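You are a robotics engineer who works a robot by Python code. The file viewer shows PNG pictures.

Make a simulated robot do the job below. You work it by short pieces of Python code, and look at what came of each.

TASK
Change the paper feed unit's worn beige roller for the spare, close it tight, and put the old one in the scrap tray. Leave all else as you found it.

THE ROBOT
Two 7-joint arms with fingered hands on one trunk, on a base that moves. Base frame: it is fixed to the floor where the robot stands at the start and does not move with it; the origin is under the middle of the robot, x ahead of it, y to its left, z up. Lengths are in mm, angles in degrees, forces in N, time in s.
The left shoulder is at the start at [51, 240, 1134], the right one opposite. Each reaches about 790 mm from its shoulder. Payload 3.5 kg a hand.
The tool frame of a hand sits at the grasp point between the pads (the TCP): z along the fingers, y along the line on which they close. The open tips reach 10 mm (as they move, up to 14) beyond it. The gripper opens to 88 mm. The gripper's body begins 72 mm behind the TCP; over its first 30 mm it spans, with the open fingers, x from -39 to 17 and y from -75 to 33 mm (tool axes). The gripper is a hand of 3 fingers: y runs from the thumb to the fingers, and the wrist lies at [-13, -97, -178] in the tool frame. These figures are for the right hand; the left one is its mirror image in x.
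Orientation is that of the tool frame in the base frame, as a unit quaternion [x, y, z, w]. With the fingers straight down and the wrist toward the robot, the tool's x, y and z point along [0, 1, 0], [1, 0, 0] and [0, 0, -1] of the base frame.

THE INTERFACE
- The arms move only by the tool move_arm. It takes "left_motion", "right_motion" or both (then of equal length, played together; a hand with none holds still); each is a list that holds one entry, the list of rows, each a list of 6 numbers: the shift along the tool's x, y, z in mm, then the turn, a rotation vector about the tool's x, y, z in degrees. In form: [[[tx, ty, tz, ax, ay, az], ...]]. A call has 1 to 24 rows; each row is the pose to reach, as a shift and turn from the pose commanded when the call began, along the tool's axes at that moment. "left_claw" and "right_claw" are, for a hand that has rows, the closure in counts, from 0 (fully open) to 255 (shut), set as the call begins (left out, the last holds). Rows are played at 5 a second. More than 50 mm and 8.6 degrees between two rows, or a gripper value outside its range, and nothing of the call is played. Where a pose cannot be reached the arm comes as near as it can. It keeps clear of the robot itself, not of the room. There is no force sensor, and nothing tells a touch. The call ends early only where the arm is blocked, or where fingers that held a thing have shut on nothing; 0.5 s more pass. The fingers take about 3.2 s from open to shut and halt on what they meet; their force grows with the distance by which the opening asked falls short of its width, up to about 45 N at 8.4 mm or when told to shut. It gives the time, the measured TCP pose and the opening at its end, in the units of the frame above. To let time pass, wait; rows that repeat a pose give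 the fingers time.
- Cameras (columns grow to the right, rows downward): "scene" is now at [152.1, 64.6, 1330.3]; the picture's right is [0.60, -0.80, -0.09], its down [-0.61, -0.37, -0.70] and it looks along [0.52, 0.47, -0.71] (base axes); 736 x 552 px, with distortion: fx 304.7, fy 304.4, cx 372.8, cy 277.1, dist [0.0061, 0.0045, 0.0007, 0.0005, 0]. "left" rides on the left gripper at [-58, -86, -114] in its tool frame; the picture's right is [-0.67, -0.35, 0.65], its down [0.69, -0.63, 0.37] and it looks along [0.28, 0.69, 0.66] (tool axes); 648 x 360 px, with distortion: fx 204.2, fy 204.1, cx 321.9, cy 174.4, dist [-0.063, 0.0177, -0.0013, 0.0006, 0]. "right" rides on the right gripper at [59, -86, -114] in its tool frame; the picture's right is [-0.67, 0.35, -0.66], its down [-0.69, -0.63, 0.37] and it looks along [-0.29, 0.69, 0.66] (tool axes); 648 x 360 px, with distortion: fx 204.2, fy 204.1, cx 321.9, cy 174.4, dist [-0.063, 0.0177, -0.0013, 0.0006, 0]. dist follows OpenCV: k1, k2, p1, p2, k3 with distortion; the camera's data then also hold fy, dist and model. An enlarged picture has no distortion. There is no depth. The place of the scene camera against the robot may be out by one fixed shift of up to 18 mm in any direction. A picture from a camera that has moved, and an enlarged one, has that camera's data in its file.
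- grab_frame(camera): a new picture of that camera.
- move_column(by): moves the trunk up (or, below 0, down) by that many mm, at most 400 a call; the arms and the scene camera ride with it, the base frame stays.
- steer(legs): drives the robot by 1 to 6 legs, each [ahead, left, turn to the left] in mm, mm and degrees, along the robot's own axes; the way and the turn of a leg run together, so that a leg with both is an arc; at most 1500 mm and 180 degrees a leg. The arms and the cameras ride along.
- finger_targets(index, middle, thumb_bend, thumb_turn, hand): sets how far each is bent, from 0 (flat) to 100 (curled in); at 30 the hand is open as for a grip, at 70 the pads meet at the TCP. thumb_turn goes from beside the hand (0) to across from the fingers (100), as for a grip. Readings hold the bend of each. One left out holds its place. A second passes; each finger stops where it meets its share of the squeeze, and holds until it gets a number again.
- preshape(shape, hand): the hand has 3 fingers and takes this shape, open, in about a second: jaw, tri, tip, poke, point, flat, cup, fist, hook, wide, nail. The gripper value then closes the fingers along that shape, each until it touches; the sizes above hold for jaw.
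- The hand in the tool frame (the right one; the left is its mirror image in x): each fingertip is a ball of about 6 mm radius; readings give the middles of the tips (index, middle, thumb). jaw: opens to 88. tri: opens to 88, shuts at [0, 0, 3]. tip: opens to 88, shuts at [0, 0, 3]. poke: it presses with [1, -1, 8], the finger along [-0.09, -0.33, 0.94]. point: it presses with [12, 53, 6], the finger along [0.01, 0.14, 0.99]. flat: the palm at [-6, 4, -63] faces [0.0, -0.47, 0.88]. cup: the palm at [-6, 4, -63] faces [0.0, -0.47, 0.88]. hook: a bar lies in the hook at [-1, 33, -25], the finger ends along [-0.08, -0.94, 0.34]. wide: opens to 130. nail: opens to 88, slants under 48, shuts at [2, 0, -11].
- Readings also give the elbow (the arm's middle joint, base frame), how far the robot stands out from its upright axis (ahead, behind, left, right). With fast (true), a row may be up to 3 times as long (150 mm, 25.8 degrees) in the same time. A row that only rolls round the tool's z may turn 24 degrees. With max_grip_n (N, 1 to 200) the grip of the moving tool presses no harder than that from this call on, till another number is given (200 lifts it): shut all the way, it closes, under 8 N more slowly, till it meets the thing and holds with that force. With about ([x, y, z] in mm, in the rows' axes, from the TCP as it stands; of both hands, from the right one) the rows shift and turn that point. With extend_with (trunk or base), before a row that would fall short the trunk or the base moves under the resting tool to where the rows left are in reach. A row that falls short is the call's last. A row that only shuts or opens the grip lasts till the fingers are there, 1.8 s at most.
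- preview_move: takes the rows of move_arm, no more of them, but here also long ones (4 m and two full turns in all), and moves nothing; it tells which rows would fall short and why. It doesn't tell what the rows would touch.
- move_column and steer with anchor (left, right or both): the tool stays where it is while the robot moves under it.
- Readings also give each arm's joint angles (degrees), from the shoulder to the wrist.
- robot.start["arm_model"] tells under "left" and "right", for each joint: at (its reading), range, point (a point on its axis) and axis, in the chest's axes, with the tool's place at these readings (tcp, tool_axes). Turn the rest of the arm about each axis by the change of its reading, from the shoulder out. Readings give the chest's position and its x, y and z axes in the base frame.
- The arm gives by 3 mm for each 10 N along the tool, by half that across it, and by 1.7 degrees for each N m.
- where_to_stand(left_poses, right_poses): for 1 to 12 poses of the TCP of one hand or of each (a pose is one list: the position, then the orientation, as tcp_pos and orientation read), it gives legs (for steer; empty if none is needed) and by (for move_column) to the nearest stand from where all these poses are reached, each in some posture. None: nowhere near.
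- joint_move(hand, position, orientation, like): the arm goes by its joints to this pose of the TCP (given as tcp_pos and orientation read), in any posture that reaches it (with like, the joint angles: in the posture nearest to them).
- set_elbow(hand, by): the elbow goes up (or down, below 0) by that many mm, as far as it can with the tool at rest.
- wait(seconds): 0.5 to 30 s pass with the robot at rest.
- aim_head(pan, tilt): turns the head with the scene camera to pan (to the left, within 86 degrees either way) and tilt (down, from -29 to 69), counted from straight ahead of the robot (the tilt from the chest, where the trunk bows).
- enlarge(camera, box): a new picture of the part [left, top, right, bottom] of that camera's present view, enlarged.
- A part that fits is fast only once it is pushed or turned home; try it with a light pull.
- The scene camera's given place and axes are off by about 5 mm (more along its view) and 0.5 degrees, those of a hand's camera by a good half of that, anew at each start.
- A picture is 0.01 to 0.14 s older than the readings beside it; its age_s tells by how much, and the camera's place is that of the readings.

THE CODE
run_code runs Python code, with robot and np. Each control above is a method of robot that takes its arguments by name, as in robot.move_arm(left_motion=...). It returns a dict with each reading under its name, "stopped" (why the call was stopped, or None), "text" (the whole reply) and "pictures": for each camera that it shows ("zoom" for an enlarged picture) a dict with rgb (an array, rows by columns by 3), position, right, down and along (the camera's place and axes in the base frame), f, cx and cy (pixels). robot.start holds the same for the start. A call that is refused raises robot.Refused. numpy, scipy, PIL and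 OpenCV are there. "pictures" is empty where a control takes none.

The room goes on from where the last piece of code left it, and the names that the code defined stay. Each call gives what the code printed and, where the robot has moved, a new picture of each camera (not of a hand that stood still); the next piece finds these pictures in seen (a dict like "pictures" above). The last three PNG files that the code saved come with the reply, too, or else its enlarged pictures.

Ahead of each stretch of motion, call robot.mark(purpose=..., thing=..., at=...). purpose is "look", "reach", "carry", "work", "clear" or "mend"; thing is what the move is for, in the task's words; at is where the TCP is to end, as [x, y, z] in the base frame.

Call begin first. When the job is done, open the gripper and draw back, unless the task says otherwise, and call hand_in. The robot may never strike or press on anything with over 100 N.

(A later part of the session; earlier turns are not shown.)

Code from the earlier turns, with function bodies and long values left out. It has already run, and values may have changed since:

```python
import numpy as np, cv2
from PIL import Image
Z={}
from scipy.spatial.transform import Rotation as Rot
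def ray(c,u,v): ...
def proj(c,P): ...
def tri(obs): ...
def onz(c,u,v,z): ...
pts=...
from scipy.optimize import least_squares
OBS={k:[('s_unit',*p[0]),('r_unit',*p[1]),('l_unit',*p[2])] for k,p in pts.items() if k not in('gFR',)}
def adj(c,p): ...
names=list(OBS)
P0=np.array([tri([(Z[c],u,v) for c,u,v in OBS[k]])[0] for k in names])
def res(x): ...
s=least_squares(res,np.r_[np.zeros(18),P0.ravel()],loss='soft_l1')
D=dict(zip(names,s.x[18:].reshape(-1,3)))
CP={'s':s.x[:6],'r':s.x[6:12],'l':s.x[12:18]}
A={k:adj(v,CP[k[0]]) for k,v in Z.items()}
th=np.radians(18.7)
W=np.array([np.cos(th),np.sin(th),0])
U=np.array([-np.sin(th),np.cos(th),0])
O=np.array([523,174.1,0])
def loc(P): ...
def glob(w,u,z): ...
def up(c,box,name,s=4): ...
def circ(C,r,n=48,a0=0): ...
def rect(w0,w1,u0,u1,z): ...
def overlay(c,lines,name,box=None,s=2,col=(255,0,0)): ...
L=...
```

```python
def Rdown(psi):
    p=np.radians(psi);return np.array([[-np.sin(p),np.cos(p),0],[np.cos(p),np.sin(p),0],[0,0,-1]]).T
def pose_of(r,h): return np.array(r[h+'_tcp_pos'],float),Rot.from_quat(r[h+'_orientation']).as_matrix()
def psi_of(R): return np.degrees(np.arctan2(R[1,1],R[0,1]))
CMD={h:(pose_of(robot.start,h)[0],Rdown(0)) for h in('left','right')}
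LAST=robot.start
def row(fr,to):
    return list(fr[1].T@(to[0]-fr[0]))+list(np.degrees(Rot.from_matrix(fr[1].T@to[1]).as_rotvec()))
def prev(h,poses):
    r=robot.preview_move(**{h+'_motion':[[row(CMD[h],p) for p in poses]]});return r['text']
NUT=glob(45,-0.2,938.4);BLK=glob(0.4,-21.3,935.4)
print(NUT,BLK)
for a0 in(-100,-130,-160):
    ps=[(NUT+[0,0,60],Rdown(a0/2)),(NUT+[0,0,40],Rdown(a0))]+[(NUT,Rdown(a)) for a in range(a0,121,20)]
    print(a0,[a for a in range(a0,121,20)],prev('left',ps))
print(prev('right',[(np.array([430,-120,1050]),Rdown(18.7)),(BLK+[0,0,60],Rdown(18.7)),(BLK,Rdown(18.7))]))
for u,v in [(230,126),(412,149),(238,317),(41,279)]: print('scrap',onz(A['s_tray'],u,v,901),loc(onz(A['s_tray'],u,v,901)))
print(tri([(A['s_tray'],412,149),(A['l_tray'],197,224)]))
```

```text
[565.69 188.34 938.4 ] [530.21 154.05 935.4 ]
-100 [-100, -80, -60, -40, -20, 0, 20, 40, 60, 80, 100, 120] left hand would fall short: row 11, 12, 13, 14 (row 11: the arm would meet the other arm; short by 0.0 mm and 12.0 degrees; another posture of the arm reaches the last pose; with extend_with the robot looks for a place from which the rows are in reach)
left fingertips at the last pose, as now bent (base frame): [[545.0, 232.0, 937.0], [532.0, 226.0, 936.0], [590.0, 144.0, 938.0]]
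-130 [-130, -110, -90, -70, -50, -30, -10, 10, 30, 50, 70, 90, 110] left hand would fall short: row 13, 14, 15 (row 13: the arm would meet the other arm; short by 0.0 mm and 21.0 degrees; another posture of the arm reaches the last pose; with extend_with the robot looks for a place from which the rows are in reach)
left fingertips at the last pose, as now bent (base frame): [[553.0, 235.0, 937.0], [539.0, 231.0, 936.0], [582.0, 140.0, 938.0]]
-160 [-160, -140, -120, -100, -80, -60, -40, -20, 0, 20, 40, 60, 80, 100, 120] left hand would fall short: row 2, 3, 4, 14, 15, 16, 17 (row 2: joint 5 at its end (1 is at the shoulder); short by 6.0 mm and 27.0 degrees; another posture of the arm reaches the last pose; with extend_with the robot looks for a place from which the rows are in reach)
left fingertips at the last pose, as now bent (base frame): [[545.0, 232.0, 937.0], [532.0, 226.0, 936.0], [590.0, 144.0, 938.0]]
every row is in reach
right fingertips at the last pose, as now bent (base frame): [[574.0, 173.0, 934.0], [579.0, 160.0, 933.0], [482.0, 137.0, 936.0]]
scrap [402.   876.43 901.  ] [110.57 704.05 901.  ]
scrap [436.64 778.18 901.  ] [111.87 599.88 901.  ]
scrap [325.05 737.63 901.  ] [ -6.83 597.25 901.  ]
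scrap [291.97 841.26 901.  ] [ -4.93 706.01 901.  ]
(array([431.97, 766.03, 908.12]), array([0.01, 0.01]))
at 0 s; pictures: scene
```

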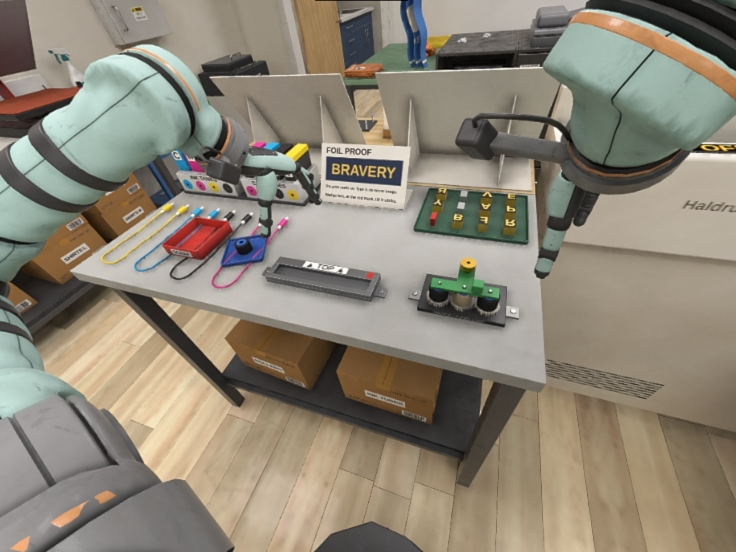

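```python
from scipy.spatial.transform import Slerp
S0=adj(robot.start['pictures']['scene'],CP['s'])
print('machine foot',onz(S0,560,395,0),onz(S0,730,432,0),'table corner',onz(S0,545,383,871),onz(S0,73,270,871))
def claw(w): return int(np.clip(round(255*(1-w/88)),0,255))
def path(start,wps,lin,ang,n=None):
    P=[start]+list(wps);d=[]
    for a,b in zip(P,P[1:]):
        d.append(max(np.linalg.norm(b[0]-a[0])/lin,np.degrees(Rot.from_matrix(a[1].T@b[1]).magnitude())/ang,1e-6))
    T=np.r_[0,np.cumsum(d)]
    if n is None: return int(np.ceil(T[-1]))
    sl=Slerp(T,Rot.from_matrix([p[1] for p in P]));X=np.array([p[0] for p in P])
    ts=np.clip(np.linspace(0,T[-1],n+1)[1:],0,T[-1])
    return [(np.array([np.interp(t,T,X[:,i]) for i in range(3)]),sl(t).as_matrix()) for t in ts]
def show(r,hs):
    print('t',r['time_s'],'stopped',r['stopped'])
    for h in hs:
        p,R=pose_of(r,h)
        print(h,'tcp',p,'loc',loc(p),'psi %.1f'%psi_of(R),'z',R[:,2]*57.3,'err',p-CMD[h][0],'w',r[h+'_grip_width'],'tips',r[h+'_fingertips'],'q',r[h+'_joint angles'])
def play(left=None,right=None,quiet=False,**kw):
    global LAST
    a={}
    for h,ps in(('left',left),('right',right)):
        if ps is not None: a[h+'_motion']=[[[float(x) for x in row(CMD[h],p)] for p in ps]]
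    r=robot.move_arm(**a,**kw);LAST=r
    hs=[h for h,ps in(('left',left),('right',right)) if ps is not None]
    for h,ps in(('left',left),('right',right)):
        if ps is not None: CMD[h]=ps[-1]
    if r['stopped'] or not quiet: show(r,hs)
    if r['stopped']: print(r['text'])
    return r
def go(left=None,right=None,lin=35,ang=7.5,**kw):
    n=max(path(CMD[h],w,lin,ang) for h,w in(('left',left),('right',right)) if w is not None)
    return play(left=path(CMD['left'],left,lin,ang,n) if left else None,right=path(CMD['right'],right,lin,ang,n) if right else None,**kw)
def at(P,psi,g=(0,0,0)):
    R=Rdown(psi);return (np.array(P,float)-R@np.array(g,float),R)
def mark(p,t,a): robot.mark(purpose=p,thing=t,at=[float(x) for x in a])
GL=np.array([1.5,0,0])
POSE={k:pose_of(robot.start,{'l':'left','r':'right'}[k[0]]) for k in Z if k[0] in 'lr'}
mark('reach','thumb nut of the paper feed unit',NUT)
r=go(left=[at(NUT+[0,0,45],-115,GL)],right=[at([460,-70,1020],40)],left_claw=claw(50))
print(r['text'])
```

```text
machine foot [1000.9  -147.94    0.  ] [1197.2  -661.27    0.  ] table corner [454.14   8.83 871.  ] [127.71 996.81 871.  ]
t 4.5 stopped None
left tcp [564.  188.9 983.6] loc [ 43.58   0.87 983.6 ] psi -115.0 z [  0.06  -0.25 -57.3 ] err [-0.33 -0.07  0.2 ] w 48.5 tips [[-4.9, 31.6, 2.9], [9.4, 30.9, 3.4], [0.0, -32.5, 2.0]] q [77.1, 44.3, -39.7, 60.4, 151.3, -127.7, -35.4]
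right tcp [ 459.4  -71.4 1021.4] loc [-138.95 -212.15 1021.4 ] psi 39.9 z [  0.26   0.01 -57.3 ] err [-0.6 -1.4  1.4] w 87.9 tips [[5.4, 49.4, 2.1], [-8.7, 50.5, 3.1], [-0.3, -50.0, 1.0]] q [107.6, 66.7, -86.0, 124.2, -120.0, 60.5, -146.1]
time_s: 4.5
left_tcp_pos: [564.0, 188.9, 983.6]
left_orientation: [0.976, -0.216, 0.001, 0.002]
left_grip_width: 48.5
left_shape: jaw
left_bend: [47.0, 47.0, 49.0, 100.0]
left_fingertips: [[-4.9, 31.6, 2.9], [9.4, 30.9, 3.4], [0.0, -32.5, 2.0]]
left_joint angles: [77.1, 44.3, -39.7, 60.4, 151.3, -127.7, -35.4]
left_elbow: [348.7, 361.3, 1100.7]
right_tcp_pos: [459.4, -71.4, 1021.4]
right_orientation: [0.423, 0.906, 0.001, 0.002]
right_grip_width: 87.9
right_shape: jaw
right_bend: [30.0, 30.0, 30.0, 97.0]
right_fingertips: [[5.4, 49.4, 2.1], [-8.7, 50.5, 3.1], [-0.3, -50.0, 1.0]]
right_joint angles: [107.6, 66.7, -86.0, 124.2, -120.0, 60.5, -146.1]
right_elbow: [302.3, -416.3, 1251.1]
left joints allow a turn about the tool's z of: [10.0, -210.0]
right joints allow a turn about the tool's z of: [360.0, -10.0]
trunk travel left (down, up): [-215.0, 239.0]
robot x, y, heading: [-1.3, -1.6, 0.1]
stands out: [672.0, 230.0, 438.0, 482.0]
chest position: [19.5, 0.4, 1136.6]
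chest axes: [[0.9879, -0.0001, -0.1553], [0.0001, 1.0, -0.0002], [0.1553, 0.0002, 0.9879]]
head pan, tilt: [37.1, 38.2]
at 4 s; pictures: scene, right, left
```

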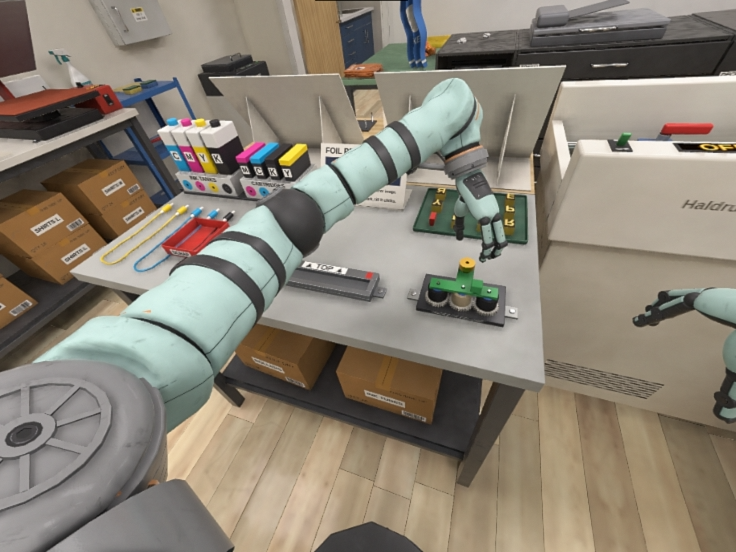

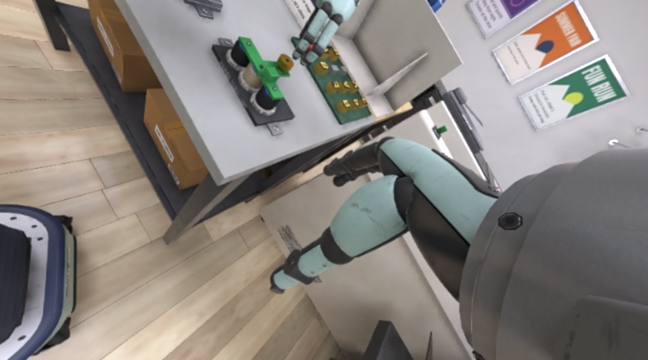

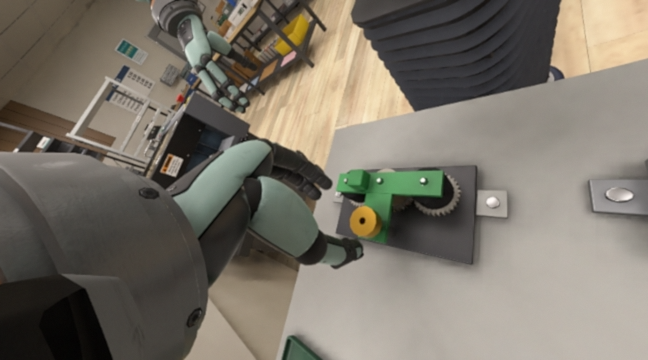

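```python
def snap(name,cam,box):
    r=robot.enlarge(camera=cam,box=[int(b) for b in box]);c=r['pictures']['zoom'];Z[name]=c
    if cam!='scene': POSE[name]=pose_of(LAST,cam)
    return c
snap('l2','left',[320,150,520,275]);snap('r2','right',[200,20,350,140]);snap('s2','scene',[400,225,540,330])
for k in('l2','r2','s2'): print({a:b for a,b in Z[k].items() if a!='rgb'});print(proj(Z[k] if k!='s2' else adj(Z[k],CP['s']),[D[n] for n in('nut','pinL','pinM','pinR','scL','FL','BL')]))
```

```text
{'position': array([ 546.8,  291.6, 1098. ]), 'right': array([-0.46,  0.6 , -0.66]), 'down': array([ 0.89,  0.28, -0.37]), 'along': array([-0.03, -0.75, -0.66]), 'f': 556.3, 'cx': 42.1, 'cy': 68.8, 'age_s': 0.022}
[[148.75 209.79]
 [318.7   97.67]
 [195.2   95.96]
 [102.79  93.97]
 [522.87 157.29]
 [472.18  54.68]
 [461.64 338.68]]
{'position': array([ 355.7,  -81.3, 1133.8]), 'right': array([ 0.7 , -0.29,  0.66]), 'down': array([-0.04, -0.93, -0.37]), 'along': array([ 0.72,  0.23, -0.66]), 'f': 578.5, 'cx': 463.8, 'cy': 456.9, 'age_s': 0.018}
[[361.42 138.51]
 [249.51  83.35]
 [288.72 151.75]
 [327.72 220.25]
 [185.58  75.41]
 [139.92  86.32]
 [273.1  106.29]]
{'position': array([ 153.8,   62.5, 1330.2]), 'right': array([ 0.6 , -0.8 , -0.09]), 'down': array([-0.61, -0.37, -0.7 ]), 'along': array([ 0.52,  0.47, -0.71]), 'f': 1596.6, 'cx': -139.9, 'cy': 273.2, 'age_s': 0.032}
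[[355.36 196.66]
 [203.59 299.28]
 [333.48 320.41]
 [470.3  343.14]
 [ 73.   354.98]
 [ 88.2  433.19]
 [139.35 255.32]]
at 4 s; pictures: 021_zoom.png, 022_zoom.png, 023_zoom.png
```

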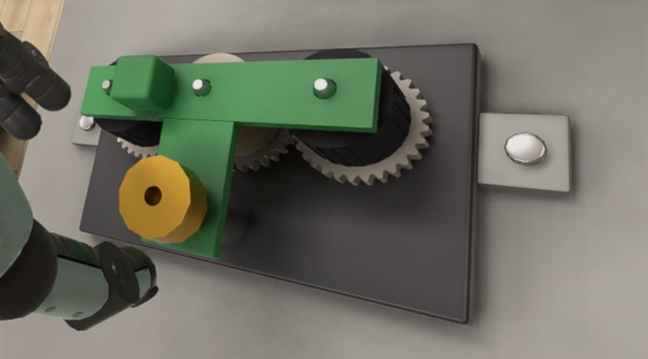

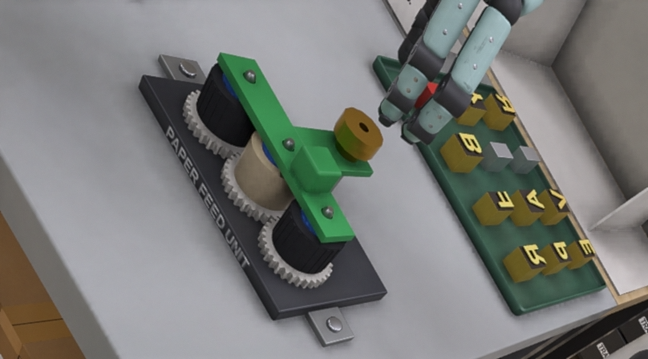

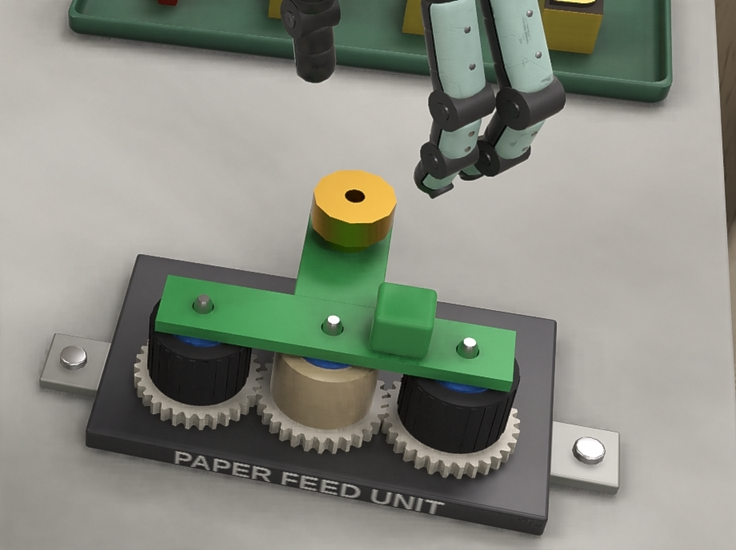

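```python
def add(view,**k):
    for n,p in k.items():
        OBS.setdefault(n,[]);OBS[n]=[o for o in OBS[n] if o[0]!=view]+[(view,*p)]
add('l2',nut=(152.5,195.5),pinL=(320.5,85),pinM=(198,85),pinR=(106,85),scL=(524,148),FL=(475,44),BL=(467,323),gFL=(377,58),gBL=(374,131),gBR=(79,117),BR=(80,230))
add('r2',nut=(364,126.5),pinL=(252.5,75),pinM=(291.5,143),pinR=(330.5,210.5),scL=(188,68),scR=(335,323),FL=(142,75),FR=(277,307),BR=(387,291),gFL=(219,53),gBL=(254,60),gBR=(353,236))
add('s2',nut=(355,196),pinL=(203.5,299),pinM=(333.5,320.5),pinR=(470,343),scL=(73,355),scR=(589,448),FL=(87,431),FR=(547,517),BL=(139,255),BR=(556,321),gFL=(156,324),gBL=(167,276),gBR=(516,331))
def adjc(c,p,q=None):
    B=np.stack([c['right'],c['down'],c['along']],1);d=dict(c)
    p=np.array(p) if q is None else np.array(p)+q
    B2=B@Rot.from_rotvec(np.radians(p[3:6])).as_matrix()
    d['position']=c['position']+B@p[:3];d['right'],d['down'],d['along']=B2.T
    return d
def vkey(v): return (v[0],)+tuple(np.round(Z[v]['position'],1))
LEVEL=[['FL','FR','BL','BR'],['pinL','pinM','pinR'],['scL','scR'],['frsc','frscL'],['blk1','blk2','cy1','cy2'],['w1','w2'],['gFL','gBL','gBR']]
def bundle(verbose=True):
    global D,CP,VP
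    names=[k for k in OBS if len({vkey(o[0]) for o in OBS[k]})>1]
    vk=sorted({vkey(o[0]) for k in names for o in OBS[k]});nv=len(vk)
    P0=np.array([D[k] if k in D else tri([(Z[c],u,v) for c,u,v in OBS[k]])[0] for k in names])
    byv={}
    for i,k in enumerate(names):
        for c,u,v in OBS[k]: byv.setdefault(c,[]).append((i,u,v))
    byv={c:np.array(v) for c,v in byv.items()};vi={c:vk.index(vkey(c)) for c in byv}
    def res(x):
        cp={'s':x[:6],'r':x[6:12],'l':x[12:18]};V=x[18:18+6*nv].reshape(-1,6);P=x[18+6*nv:].reshape(-1,3);r=[]
        for c,o in byv.items():
            r.append(((proj(adjc(Z[c],cp[c[0]],V[vi[c]]),P[o[:,0].astype(int)])-o[:,1:])/1.0).ravel())
        r+=[x[:3]/10,x[3:6]/0.5,x[6:9]/3,x[9:12]/0.3,x[12:15]/3,x[15:18]/0.3,(V/[.3,.3,.3,.07,.07,.07]).ravel()]
        for g in LEVEL:
            zz=np.array([P[names.index(k),2] for k in g]);r.append((zz-zz.mean())/0.3)
        return np.concatenate(r)
    s=least_squares(res,np.r_[np.zeros(18+6*nv),P0.ravel()],loss='soft_l1',f_scale=2)
    CP={'s':s.x[:6],'r':s.x[6:12],'l':s.x[12:18]};VP=dict(zip(vk,s.x[18:18+6*nv].reshape(-1,6)))
    D=dict(zip(names,s.x[18+6*nv:].reshape(-1,3)))
    if verbose: print(s.x[:18].reshape(3,6),'rms',np.sqrt(np.mean(s.fun**2)));print(s.x[18:18+6*nv].reshape(-1,6))
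def cam(v): return adjc(Z[v],CP[v[0]],VP.get(vkey(v)))
bundle()
for k in D: print(k,D[k],loc(D[k]))
```

```text
[[11.91  2.13 10.39  0.06 -0.12 -0.13]
 [-2.14 -0.78 -0.1  -0.03 -0.12  0.08]
 [-0.11 -0.85 -2.35 -0.05 -0.13  0.03]] rms 0.7479723936459332
[[ 0.02  0.02  0.03 -0.02 -0.02 -0.01]
 [-0.03 -0.03 -0.06  0.01  0.01  0.01]
 [-0.03  0.02 -0.05  0.   -0.01 -0.02]
 [ 0.01 -0.03  0.05 -0.    0.01  0.02]
 [-0.02 -0.    0.    0.   -0.    0.  ]
 [ 0.02  0.    0.01 -0.    0.   -0.01]]
nut [560.58 190.29 943.6 ] [ 40.78   3.28 943.6 ]
pinL [505.76 216.07 927.95] [ -2.88  45.28 927.95]
pinM [519.26 176.35 927.88] [ -2.82   3.33 927.88]
pinR [532.67 136.37 927.97] [ -2.93 -38.84 927.97]
FL [466.36 236.59 885.51] [-33.61  77.35 885.51]
FR [514.64  96.53 885.46] [-32.79 -70.79 885.46]
BL [550.27 265.1  885.38] [ 55.    77.45 885.38]
BR [598.2  124.42 885.33] [ 55.3  -71.17 885.33]
scL [494.81 259.77 884.18] [  0.77  90.19 884.18]
scR [549.55  95.14 884.48] [ -0.17 -83.3  884.48]
gFL [491.33 225.58 923.91] [-13.49  58.91 923.91]
gBL [512.69 233.47 923.76] [  9.27  59.54 923.76]
gBR [549.11 127.24 923.77] [  9.71 -52.75 923.77]
red [479.13 353.06 895.  ] [ 15.82 183.58 895.  ]
frsc [465.23 317.12 883.93] [ -8.86 153.99 883.93]
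frscL [383.14 562.26 883.97] [ -8.03 412.51 883.97]
spare [398.7  666.06 907.78] [ 39.99 505.84 907.78]
w1 [836.86 323.94 899.78] [345.33  41.3  899.78]
w2 [784.22 306.47 899.71] [289.87  41.64 899.71]
wedge [713.04 341.28 901.02] [233.61  97.43 901.02]
blk1 [504.83 780.47 885.74] [177.2  580.18 885.74]
blk2 [486.41 834.89 885.74] [177.2  637.64 885.74]
cy1 [469.6  886.44 885.75] [177.8  691.86 885.75]
cy2 [451.41 941.33 885.73] [178.17 749.68 885.73]
at 4 s; pictures: none, as the robot has not moved
```

```python
def setframe():
    global O,W,U,NUT,BLK,TH
    O=(D['pinL']+D['pinM']+D['pinR'])/3;O[2]=0
    U=D['pinL']-D['pinR']+D['BL']-D['BR']+D['FL']-D['FR']+D['scL']-D['scR'];U[2]=0;U/=np.linalg.norm(U);W=np.array([U[1],-U[0],0]);TH=np.degrees(np.arctan2(W[1],W[0]))
    NUT=D['nut'].copy()
    BLK=tri([(cam('s_unit'),270+520/3,80+487/3),(cam('l_unit'),170+650/4,30+160/4),(cam('r_unit'),290+566/4,55+550/4)])[0]
    print('O',O,'TH',TH,'nut',loc(NUT),'blk',loc(BLK))
setframe()
def tipsW(r,h):
    p,R=pose_of(r,h);return p+np.array(r[h+'_fingertips'])@R.T
def ball(c,P,r=6):
    a=np.linspace(0,2*np.pi,25);d=P-c['position'];d/=np.linalg.norm(d);e=np.cross(d,c['down']);e/=np.linalg.norm(e);f=np.cross(d,e)
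    return P+r*(np.outer(np.cos(a),e)+np.outer(np.sin(a),f))
T=tipsW(LAST,'left')
overlay(cam('s2'),[ball(cam('s2'),t) for t in T],'a.png',(250,0,600,260),3)
overlay(cam('r2'),[ball(cam('r2'),t) for t in T],'b.png',(300,0,550,200),4)
overlay(cam('l2'),[ball(cam('l2'),t) for t in T],'c.png',(0,0,300,359),3);
```

```text
O [519.23 176.26   0.  ] TH 18.71305579627035 nut [ 43.66   0.01 943.6 ] blk [  0.52 -20.73 939.87]
at 4 s; pictures: a.png, b.png, c.png
```

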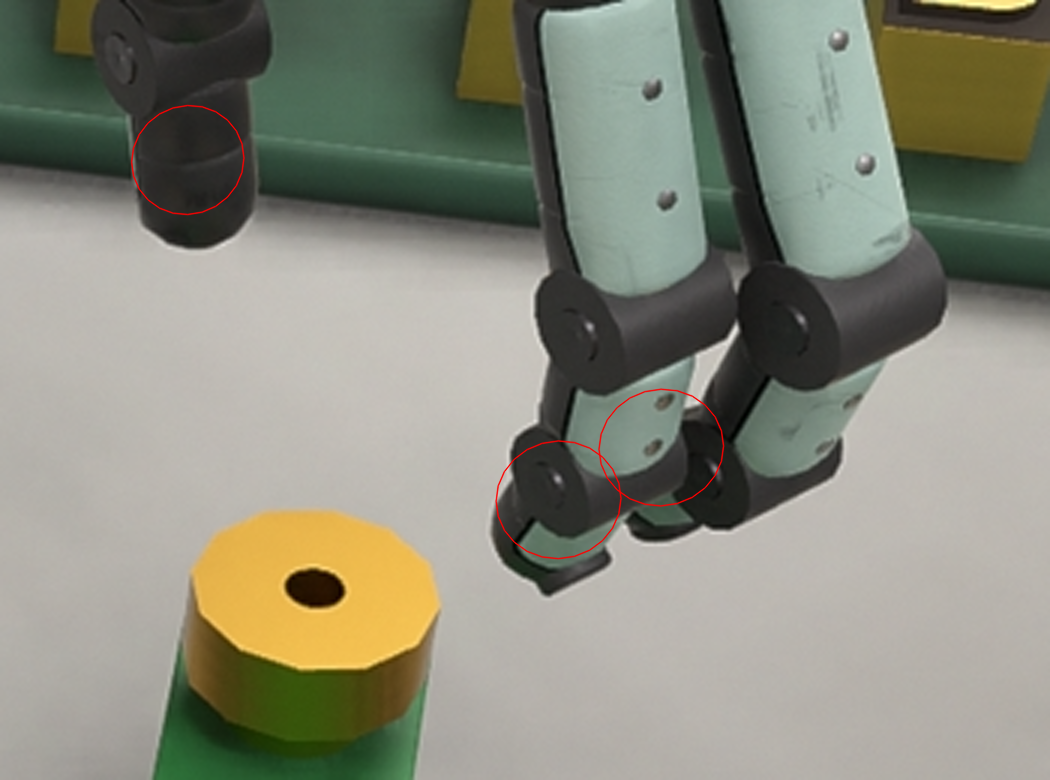

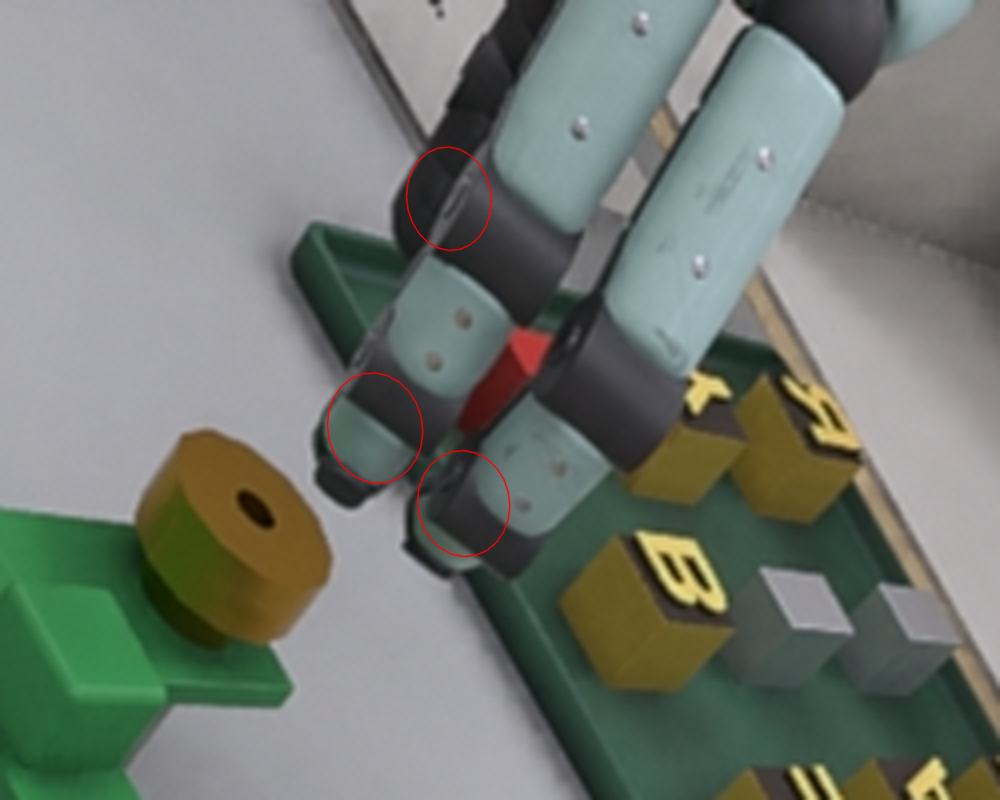

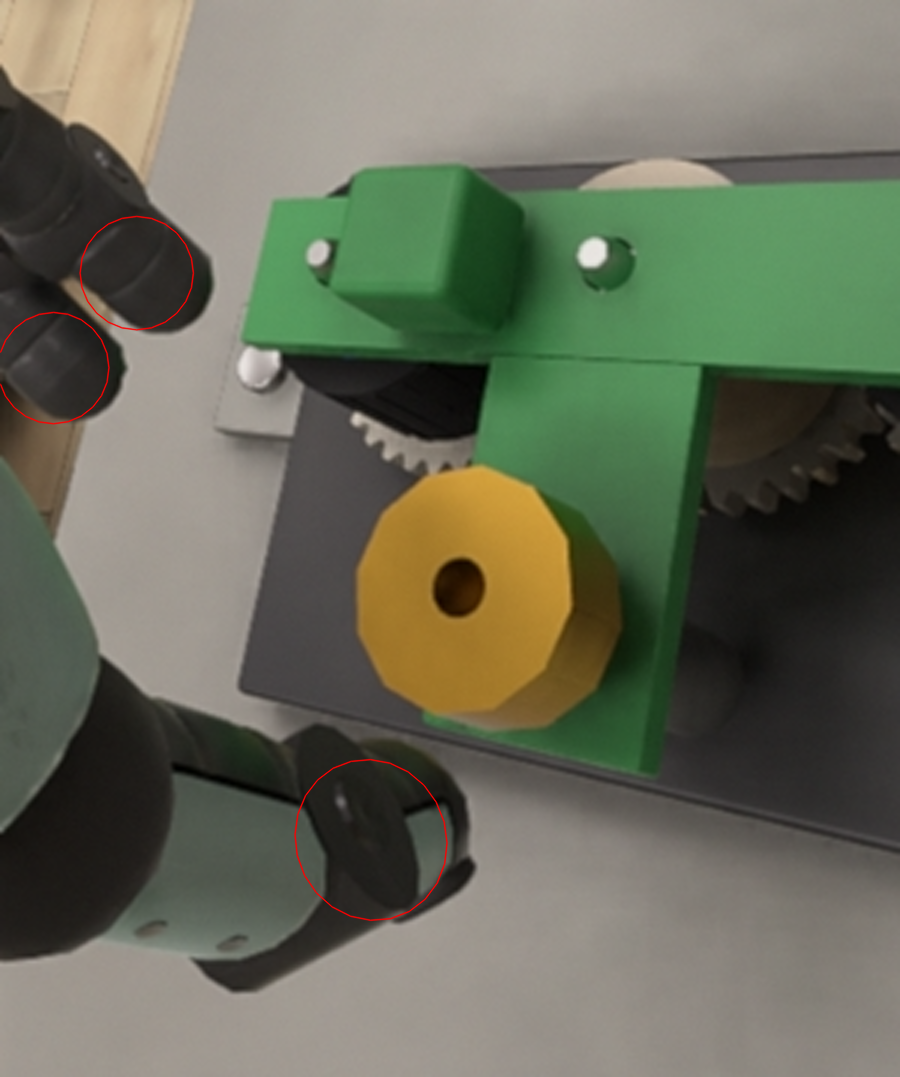

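```python
NG=np.array([NUT[0],NUT[1],941.0])
mark('reach','thumb nut of the paper feed unit',NG)
go(left=[at(NG+[0,0,20],-115,GL),at(NG,-115,GL)],lin=12)
r=play(left=[CMD['left']],left_claw=255,max_grip_n=40)
snap('l3','left',[270,130,470,300]);snap('r3','right',[230,15,340,110]);snap('s3','scene',[410,215,534,308]);
```

```text
t 5.8 stopped None
left tcp [558.7 190.6 942.2] loc [ 41.98   0.91 942.2 ] psi -114.8 z [ -0.05  -0.22 -57.3 ] err [-0.52 -0.32  1.2 ] w 48.8 tips [[-4.9, 31.6, 2.9], [9.4, 30.9, 3.4], [0.0, -32.5, 2.0]] q [71.6, 43.3, -38.2, 62.3, 145.8, -124.1, -39.5]
t 7.8 stopped None
left tcp [557.9 189.9 941.1] loc [ 41.     0.51 941.1 ] psi -114.8 z [  0.06  -0.25 -57.3 ] err [-1.32 -1.02  0.1 ] w 15.5 tips [[-5.1, 12.3, 2.5], [7.3, 14.2, 2.9], [-0.2, -14.6, 1.9]] q [71.5, 43.3, -38.2, 62.4, 145.7, -124.0, -39.5]
at 8 s; pictures: scene, left, 026_zoom.png, 027_zoom.png, 028_zoom.png
```

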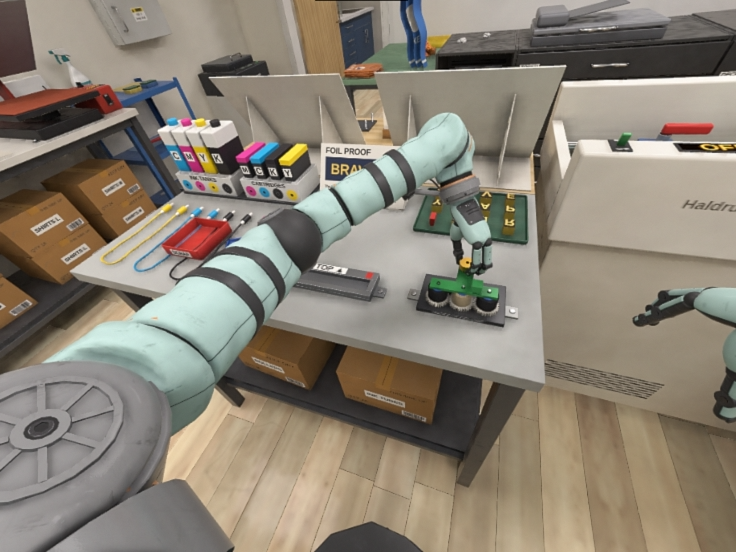

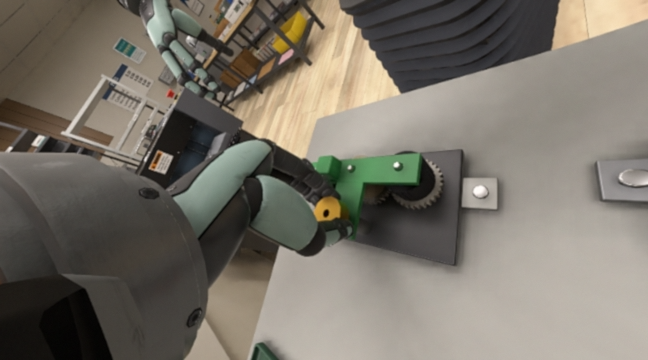

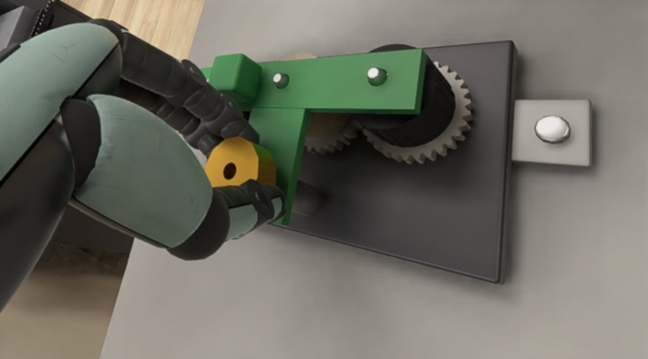

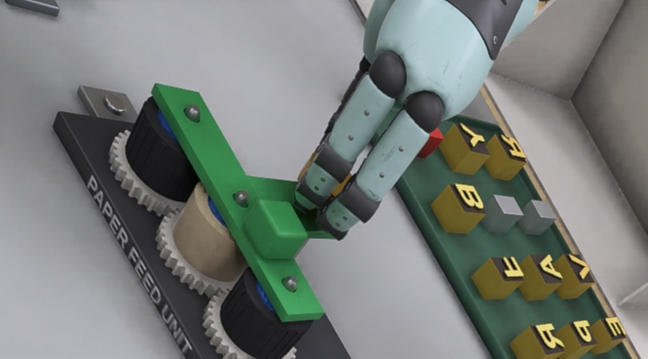

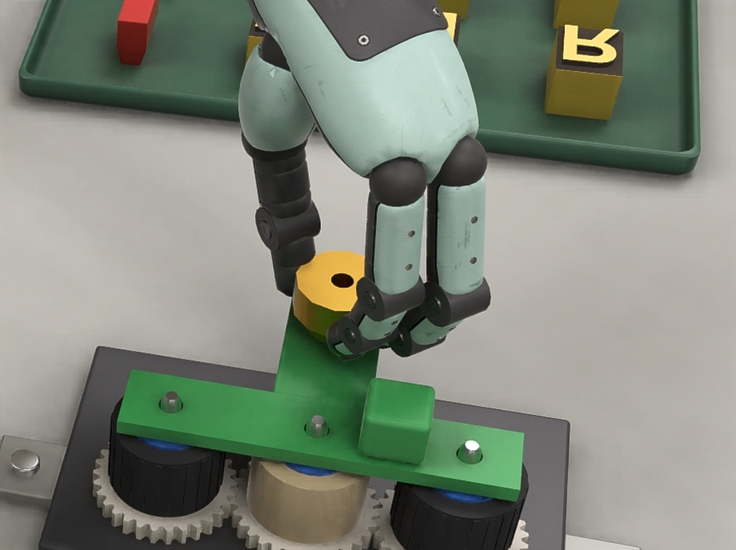

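```python
print(LAST['text'])
snap('l3b','left',[290,165,380,255])
T=tipsW(LAST,'left');print(T, np.linalg.norm(T[:,:2]-NUT[:2],axis=1))
def nutl(dz=0): return [circ(NUT+[0,0,dz],13.4),circ(NUT+[0,0,dz-10.7],13.4),circ(NUT+[0,0,dz-19],7.8),circ(NUT+[0,0,dz],3)]
overlay(cam('s3'),[ball(cam('s3'),t) for t in T]+nutl(),'a.png',(240,180,510,400),4)
overlay(cam('r3'),[ball(cam('r3'),t) for t in T]+nutl(),'b.png',(230,100,420,280),5)
overlay(cam('l3b'),[ball(cam('l3b'),t) for t in T]+nutl(),'c.png',None,3);
```

```text
time_s: 7.8
left_tcp_pos: [557.9, 189.9, 941.1]
left_orientation: [0.977, -0.215, 0.001, 0.002]
left_grip_width: 15.5
left_shape: jaw
left_bend: [65.0, 63.0, 59.0, 100.0]
left_fingertips: [[-5.1, 12.3, 2.5], [7.3, 14.2, 2.9], [-0.2, -14.6, 1.9]]
left_joint angles: [71.5, 43.3, -38.2, 62.4, 145.7, -124.0, -39.5]
left_elbow: [337.6, 366.0, 1069.7]
right_tcp_pos: [459.6, -70.9, 1021.8]
right_orientation: [0.423, 0.906, 0.001, 0.002]
right_grip_width: 87.9
right_shape: jaw
right_bend: [30.0, 30.0, 30.0, 97.0]
right_fingertips: [[5.4, 49.4, 2.1], [-8.7, 50.5, 3.1], [-0.3, -50.0, 1.0]]
right_joint angles: [107.6, 66.7, -86.0, 124.2, -120.0, 60.6, -146.1]
right_elbow: [300.5, -411.3, 1249.7]
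left joints allow a turn about the tool's z of: [20.0, -170.0]
trunk travel left (down, up): [-215.0, 239.0]
robot x, y, heading: [-1.3, -1.6, 0.1]
stands out: [668.0, 230.0, 443.0, 482.0]
chest position: [19.5, 0.7, 1136.6]
chest axes: [[0.9879, 0.0, -0.1553], [-0.0001, 1.0, -0.0004], [0.1553, 0.0004, 0.9879]]
head pan, tilt: [37.1, 38.2]
[[548.11 180.87 938.63]
 [558.57 173.93 938.27]
 [563.85 203.23 939.15]] [15.62 16.47 13.35]
at 8 s; pictures: a.png, b.png, c.png
```

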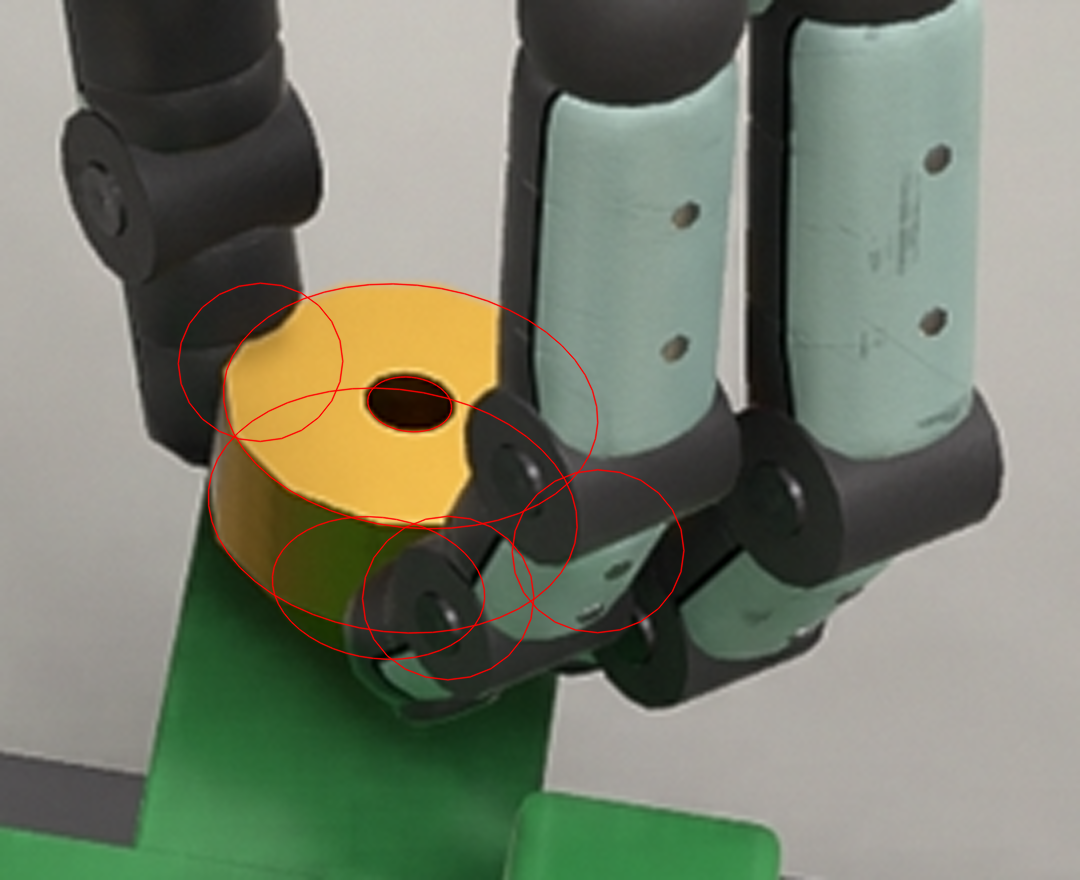

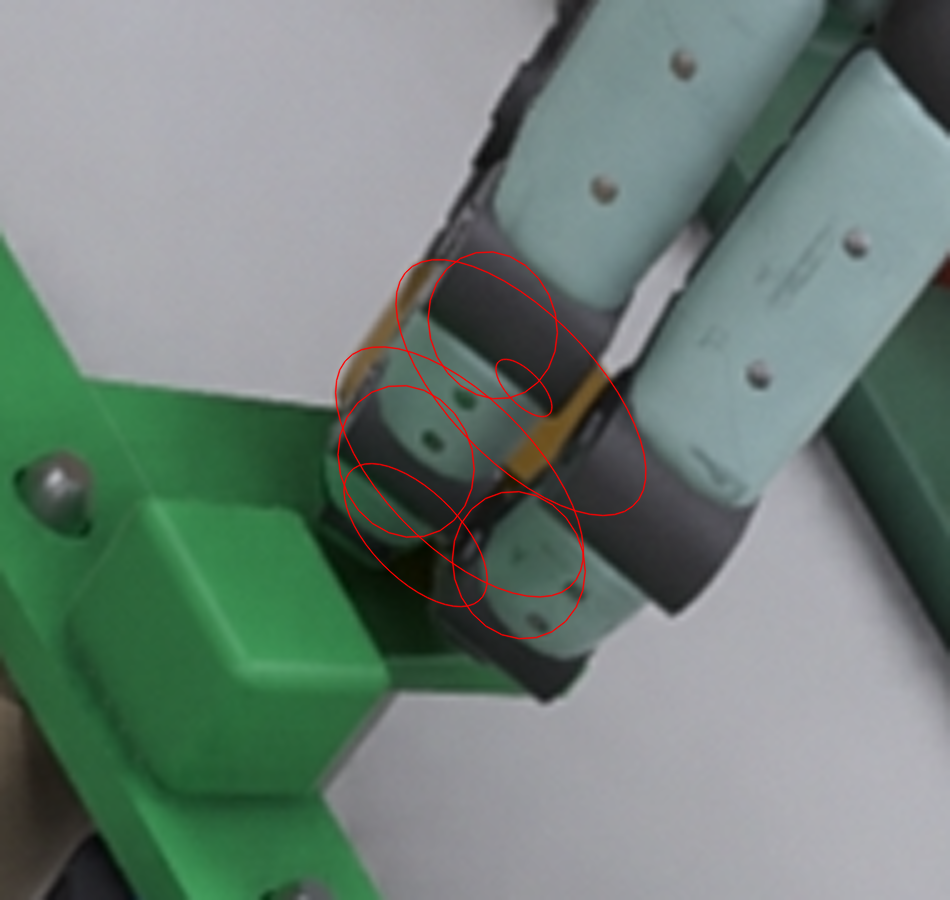

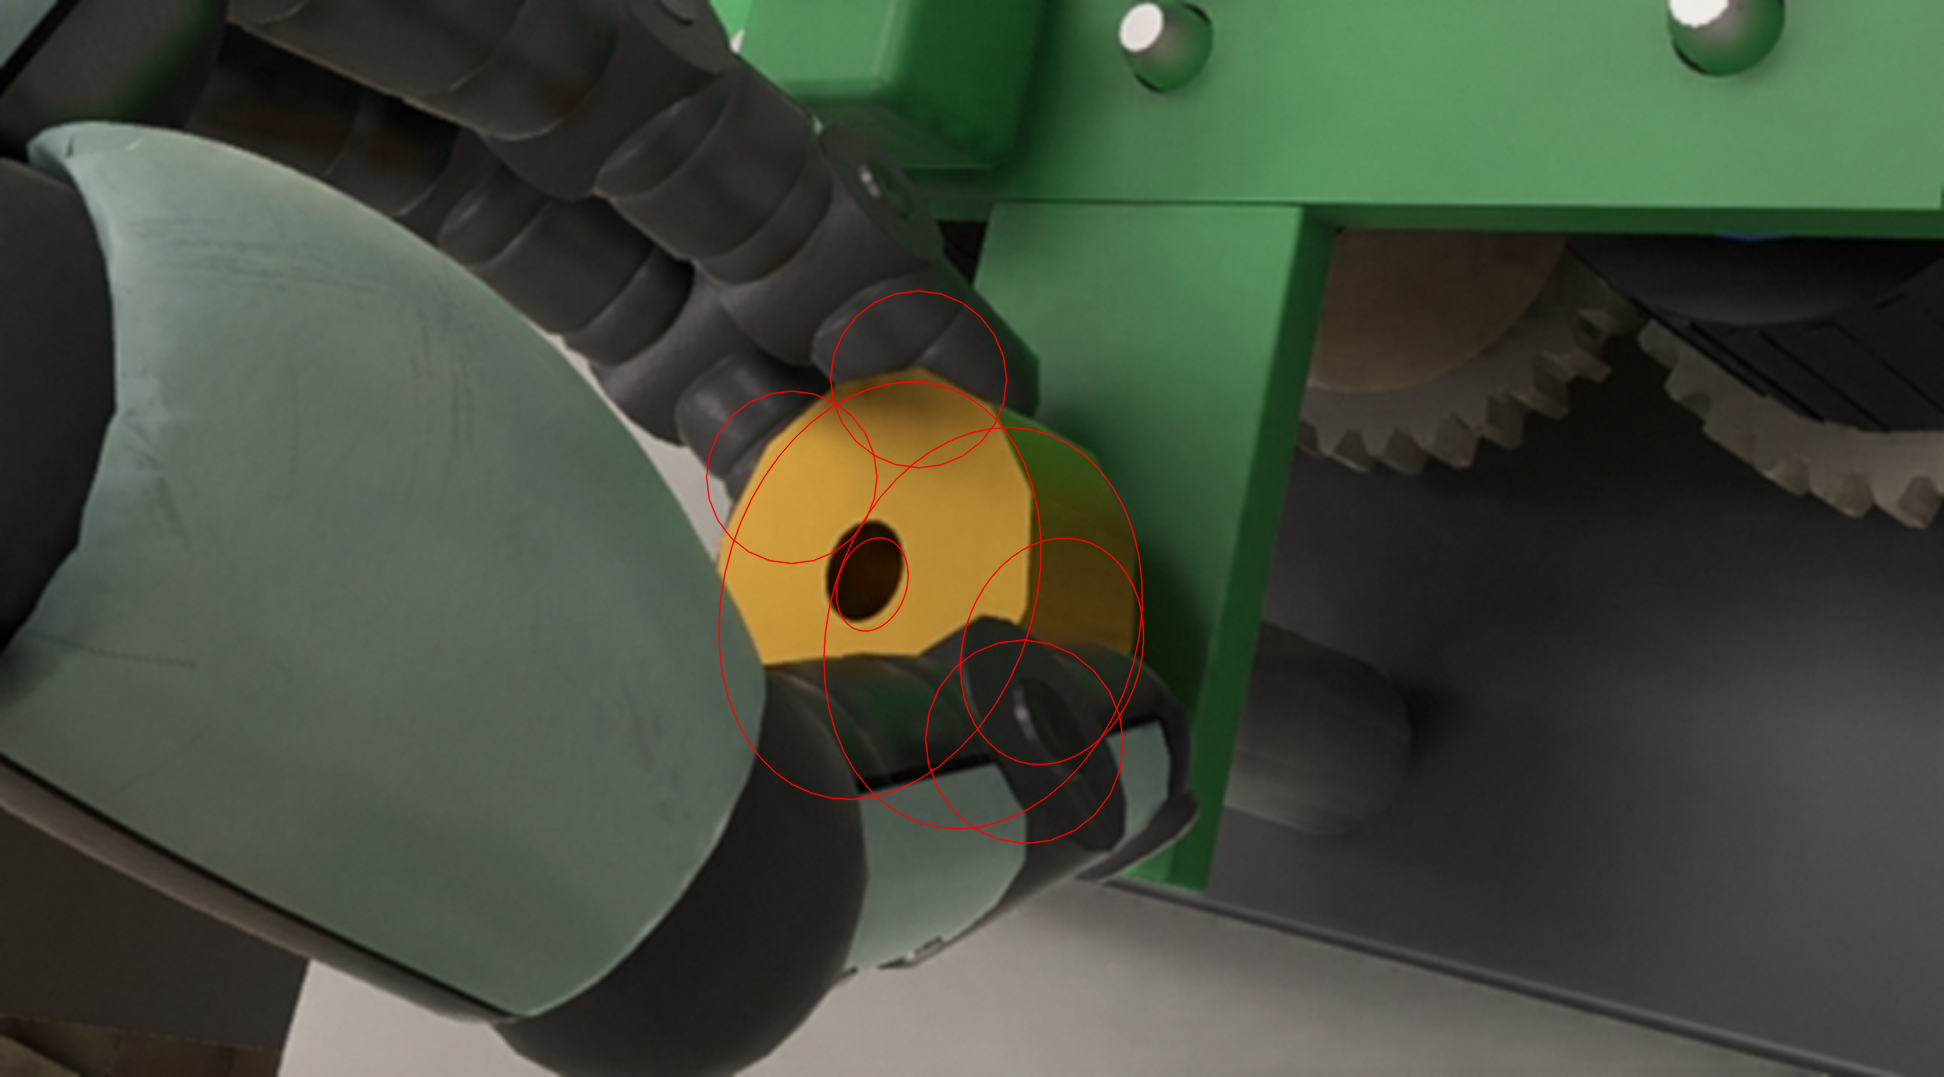

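```python
def turn_poses(a0,a1,z0,z1,step=20,g=None,xy=None):
    g=GL if g is None else g;xy=NUT if xy is None else xy
    n=int(np.ceil(abs(a1-a0)/step));return [at([xy[0],xy[1],z0+(z1-z0)*k/n],a0+(a1-a0)*k/n,g) for k in range(1,n+1)]
GL=np.array([1.7,0,0])
ps=turn_poses(-115,63,941,942)
t=prev('left',ps);print(t)
if 'every row' in t:
    mark('work','unscrew the thumb nut',ps[-1][0])
    try:
        r=play(left=ps)
        snap('l4','left',[290,165,380,255]);snap('r4','right',[230,15,340,110]);snap('s4','scene',[410,215,534,308])
    except robot.Refused as e: print(e)
```

```text
every row is in reach
left fingertips at the last pose, as now bent (base frame): [[572.0, 198.0, 940.0], [561.0, 204.0, 940.0], [555.0, 175.0, 941.0]]
t 10.3 stopped None
left tcp [565.9 194.9 940.9] loc [ 50.18   2.68 940.9 ] psi 63.3 z [  0.47   0.01 -57.3 ] err [ 3.81  5.39 -1.1 ] w 10.6 tips [[-4.3, 7.4, 0.8], [9.0, 8.1, 0.5], [-11.8, 12.3, -11.8]] q [95.9, 48.8, -85.1, 94.3, 110.6, -126.9, 173.2]
at 11 s; pictures: scene, left, 033_zoom.png, 034_zoom.png, 035_zoom.png
```

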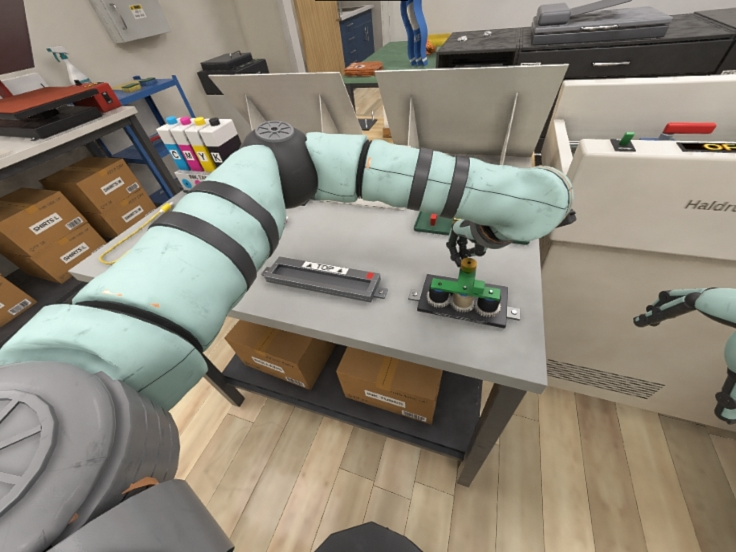

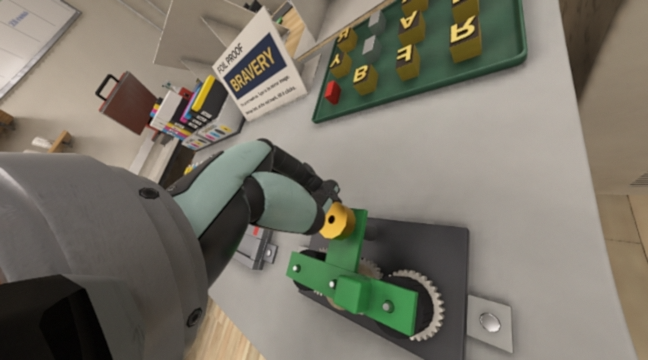

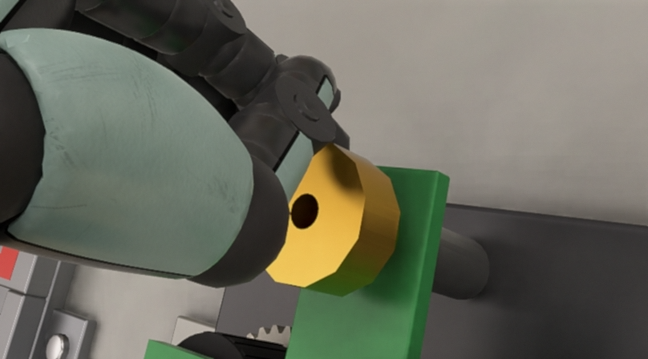

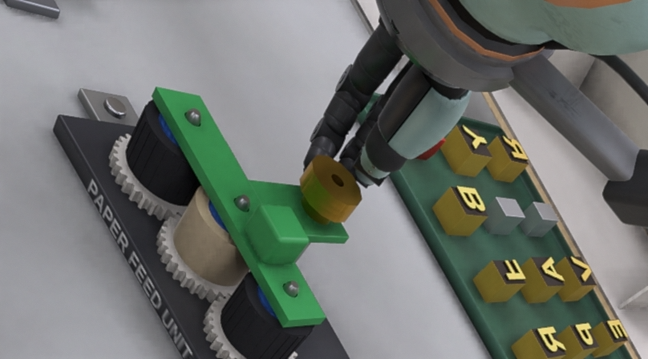

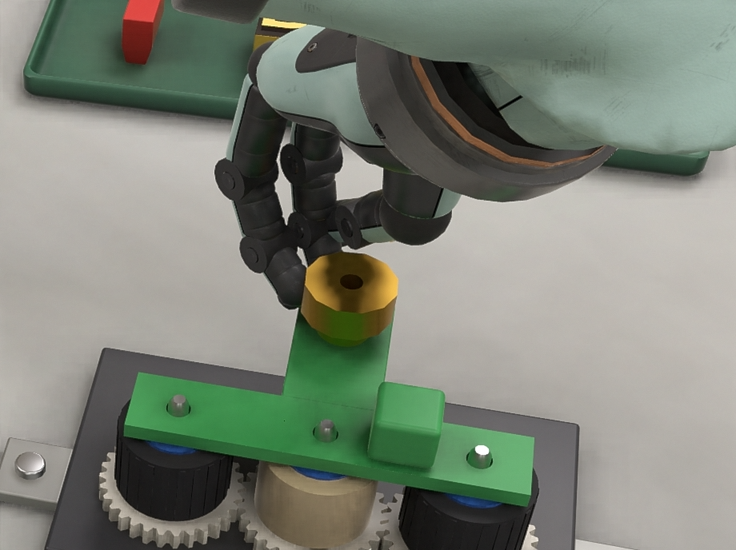

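```python
print(LAST['text'])
def refine(c,obs,prior=(1.5,0.3)):
    # re-register one view to known fixed points
    P=np.array([D[k] if isinstance(k,str) else k for k,_ in obs]);uv=np.array([p for _,p in obs],float)
    s=least_squares(lambda x:np.r_[(proj(adjc(c,x),P)-uv).ravel()/0.7,x[:3]/prior[0],x[3:]/prior[1]],np.zeros(6))
    print('refine',s.x,'rms',np.sqrt(np.mean(s.fun[:-6]**2))*.7);return adjc(c,s.x)
c1=refine(cam('s4'),[('pinL',(179,399)),('pinM',(326.5,423.5)),('pinR',(482,450)),('scL',(30,464)),('BL',(105,348)),('BR',(579,425)),('gBL',(138,372)),('gBR',(534,436))])
c2=refine(cam('r4'),[('pinL',(196.5,115)),('pinM',(245,200)),('pinR',(294.5,286)),('scL',(115,106)),('FL',(57,115)),('gFL',(155,87)),('gBL',(198,95)),('gBR',(324,320))])
print(tri([(c1,351.5,281.5),(c2,337,180)]),NUT)
overlay(c1,nutl(),'a.png',(240,180,510,400),4);overlay(c2,nutl(),'b.png',(230,100,420,280),5);overlay(cam('l4'),nutl()+[rect(11,57.5,-13.7,13.7,923.8)],'c.png',(150,50,550,359),3);
```

```text
time_s: 10.3
left_tcp_pos: [565.9, 194.9, 940.9]
left_orientation: [0.231, 0.973, 0.001, 0.004]
left_grip_width: 10.6
left_shape: jaw
left_bend: [70.0, 70.0, 73.0, 96.0]
left_fingertips: [[-4.3, 7.4, 0.8], [9.0, 8.1, 0.5], [-11.8, 12.3, -11.8]]
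left_joint angles: [95.9, 48.8, -85.1, 94.3, 110.6, -126.9, 173.2]
left_elbow: [358.2, 353.9, 1178.3]
right_tcp_pos: [460.3, -68.4, 1019.2]
right_orientation: [0.421, 0.907, -0.001, 0.001]
right_grip_width: 87.9
right_shape: jaw
right_bend: [30.0, 30.0, 30.0, 97.0]
right_fingertips: [[5.4, 49.4, 2.1], [-8.7, 50.5, 3.1], [-0.3, -50.0, 1.0]]
right_joint angles: [107.7, 66.8, -86.0, 124.5, -120.1, 60.7, -145.9]
right_elbow: [300.5, -411.3, 1249.7]
left joints allow a turn about the tool's z of: [200.0, 0.0]
trunk travel left (down, up): [-215.0, 239.0]
robot x, y, heading: [-1.2, -1.5, 0.1]
stands out: [596.0, 230.0, 424.0, 480.0]
chest position: [23.2, 3.0, 1136.4]
chest axes: [[0.9874, 0.0001, -0.1583], [-0.0005, 1.0, -0.0025], [0.1583, 0.0026, 0.9874]]
head pan, tilt: [37.1, 38.2]
refine [ 1.03  1.55 -0.52  0.13 -0.13 -0.06] rms 0.6413352110958997
refine [-0.84 -0.83  1.4   0.11  0.27 -0.09] rms 1.02585867609039
(array([559.94, 189.97, 944.87]), array([0.2, 0.2])) [560.58 190.29 943.6 ]
at 11 s; pictures: a.png, b.png, c.png
```

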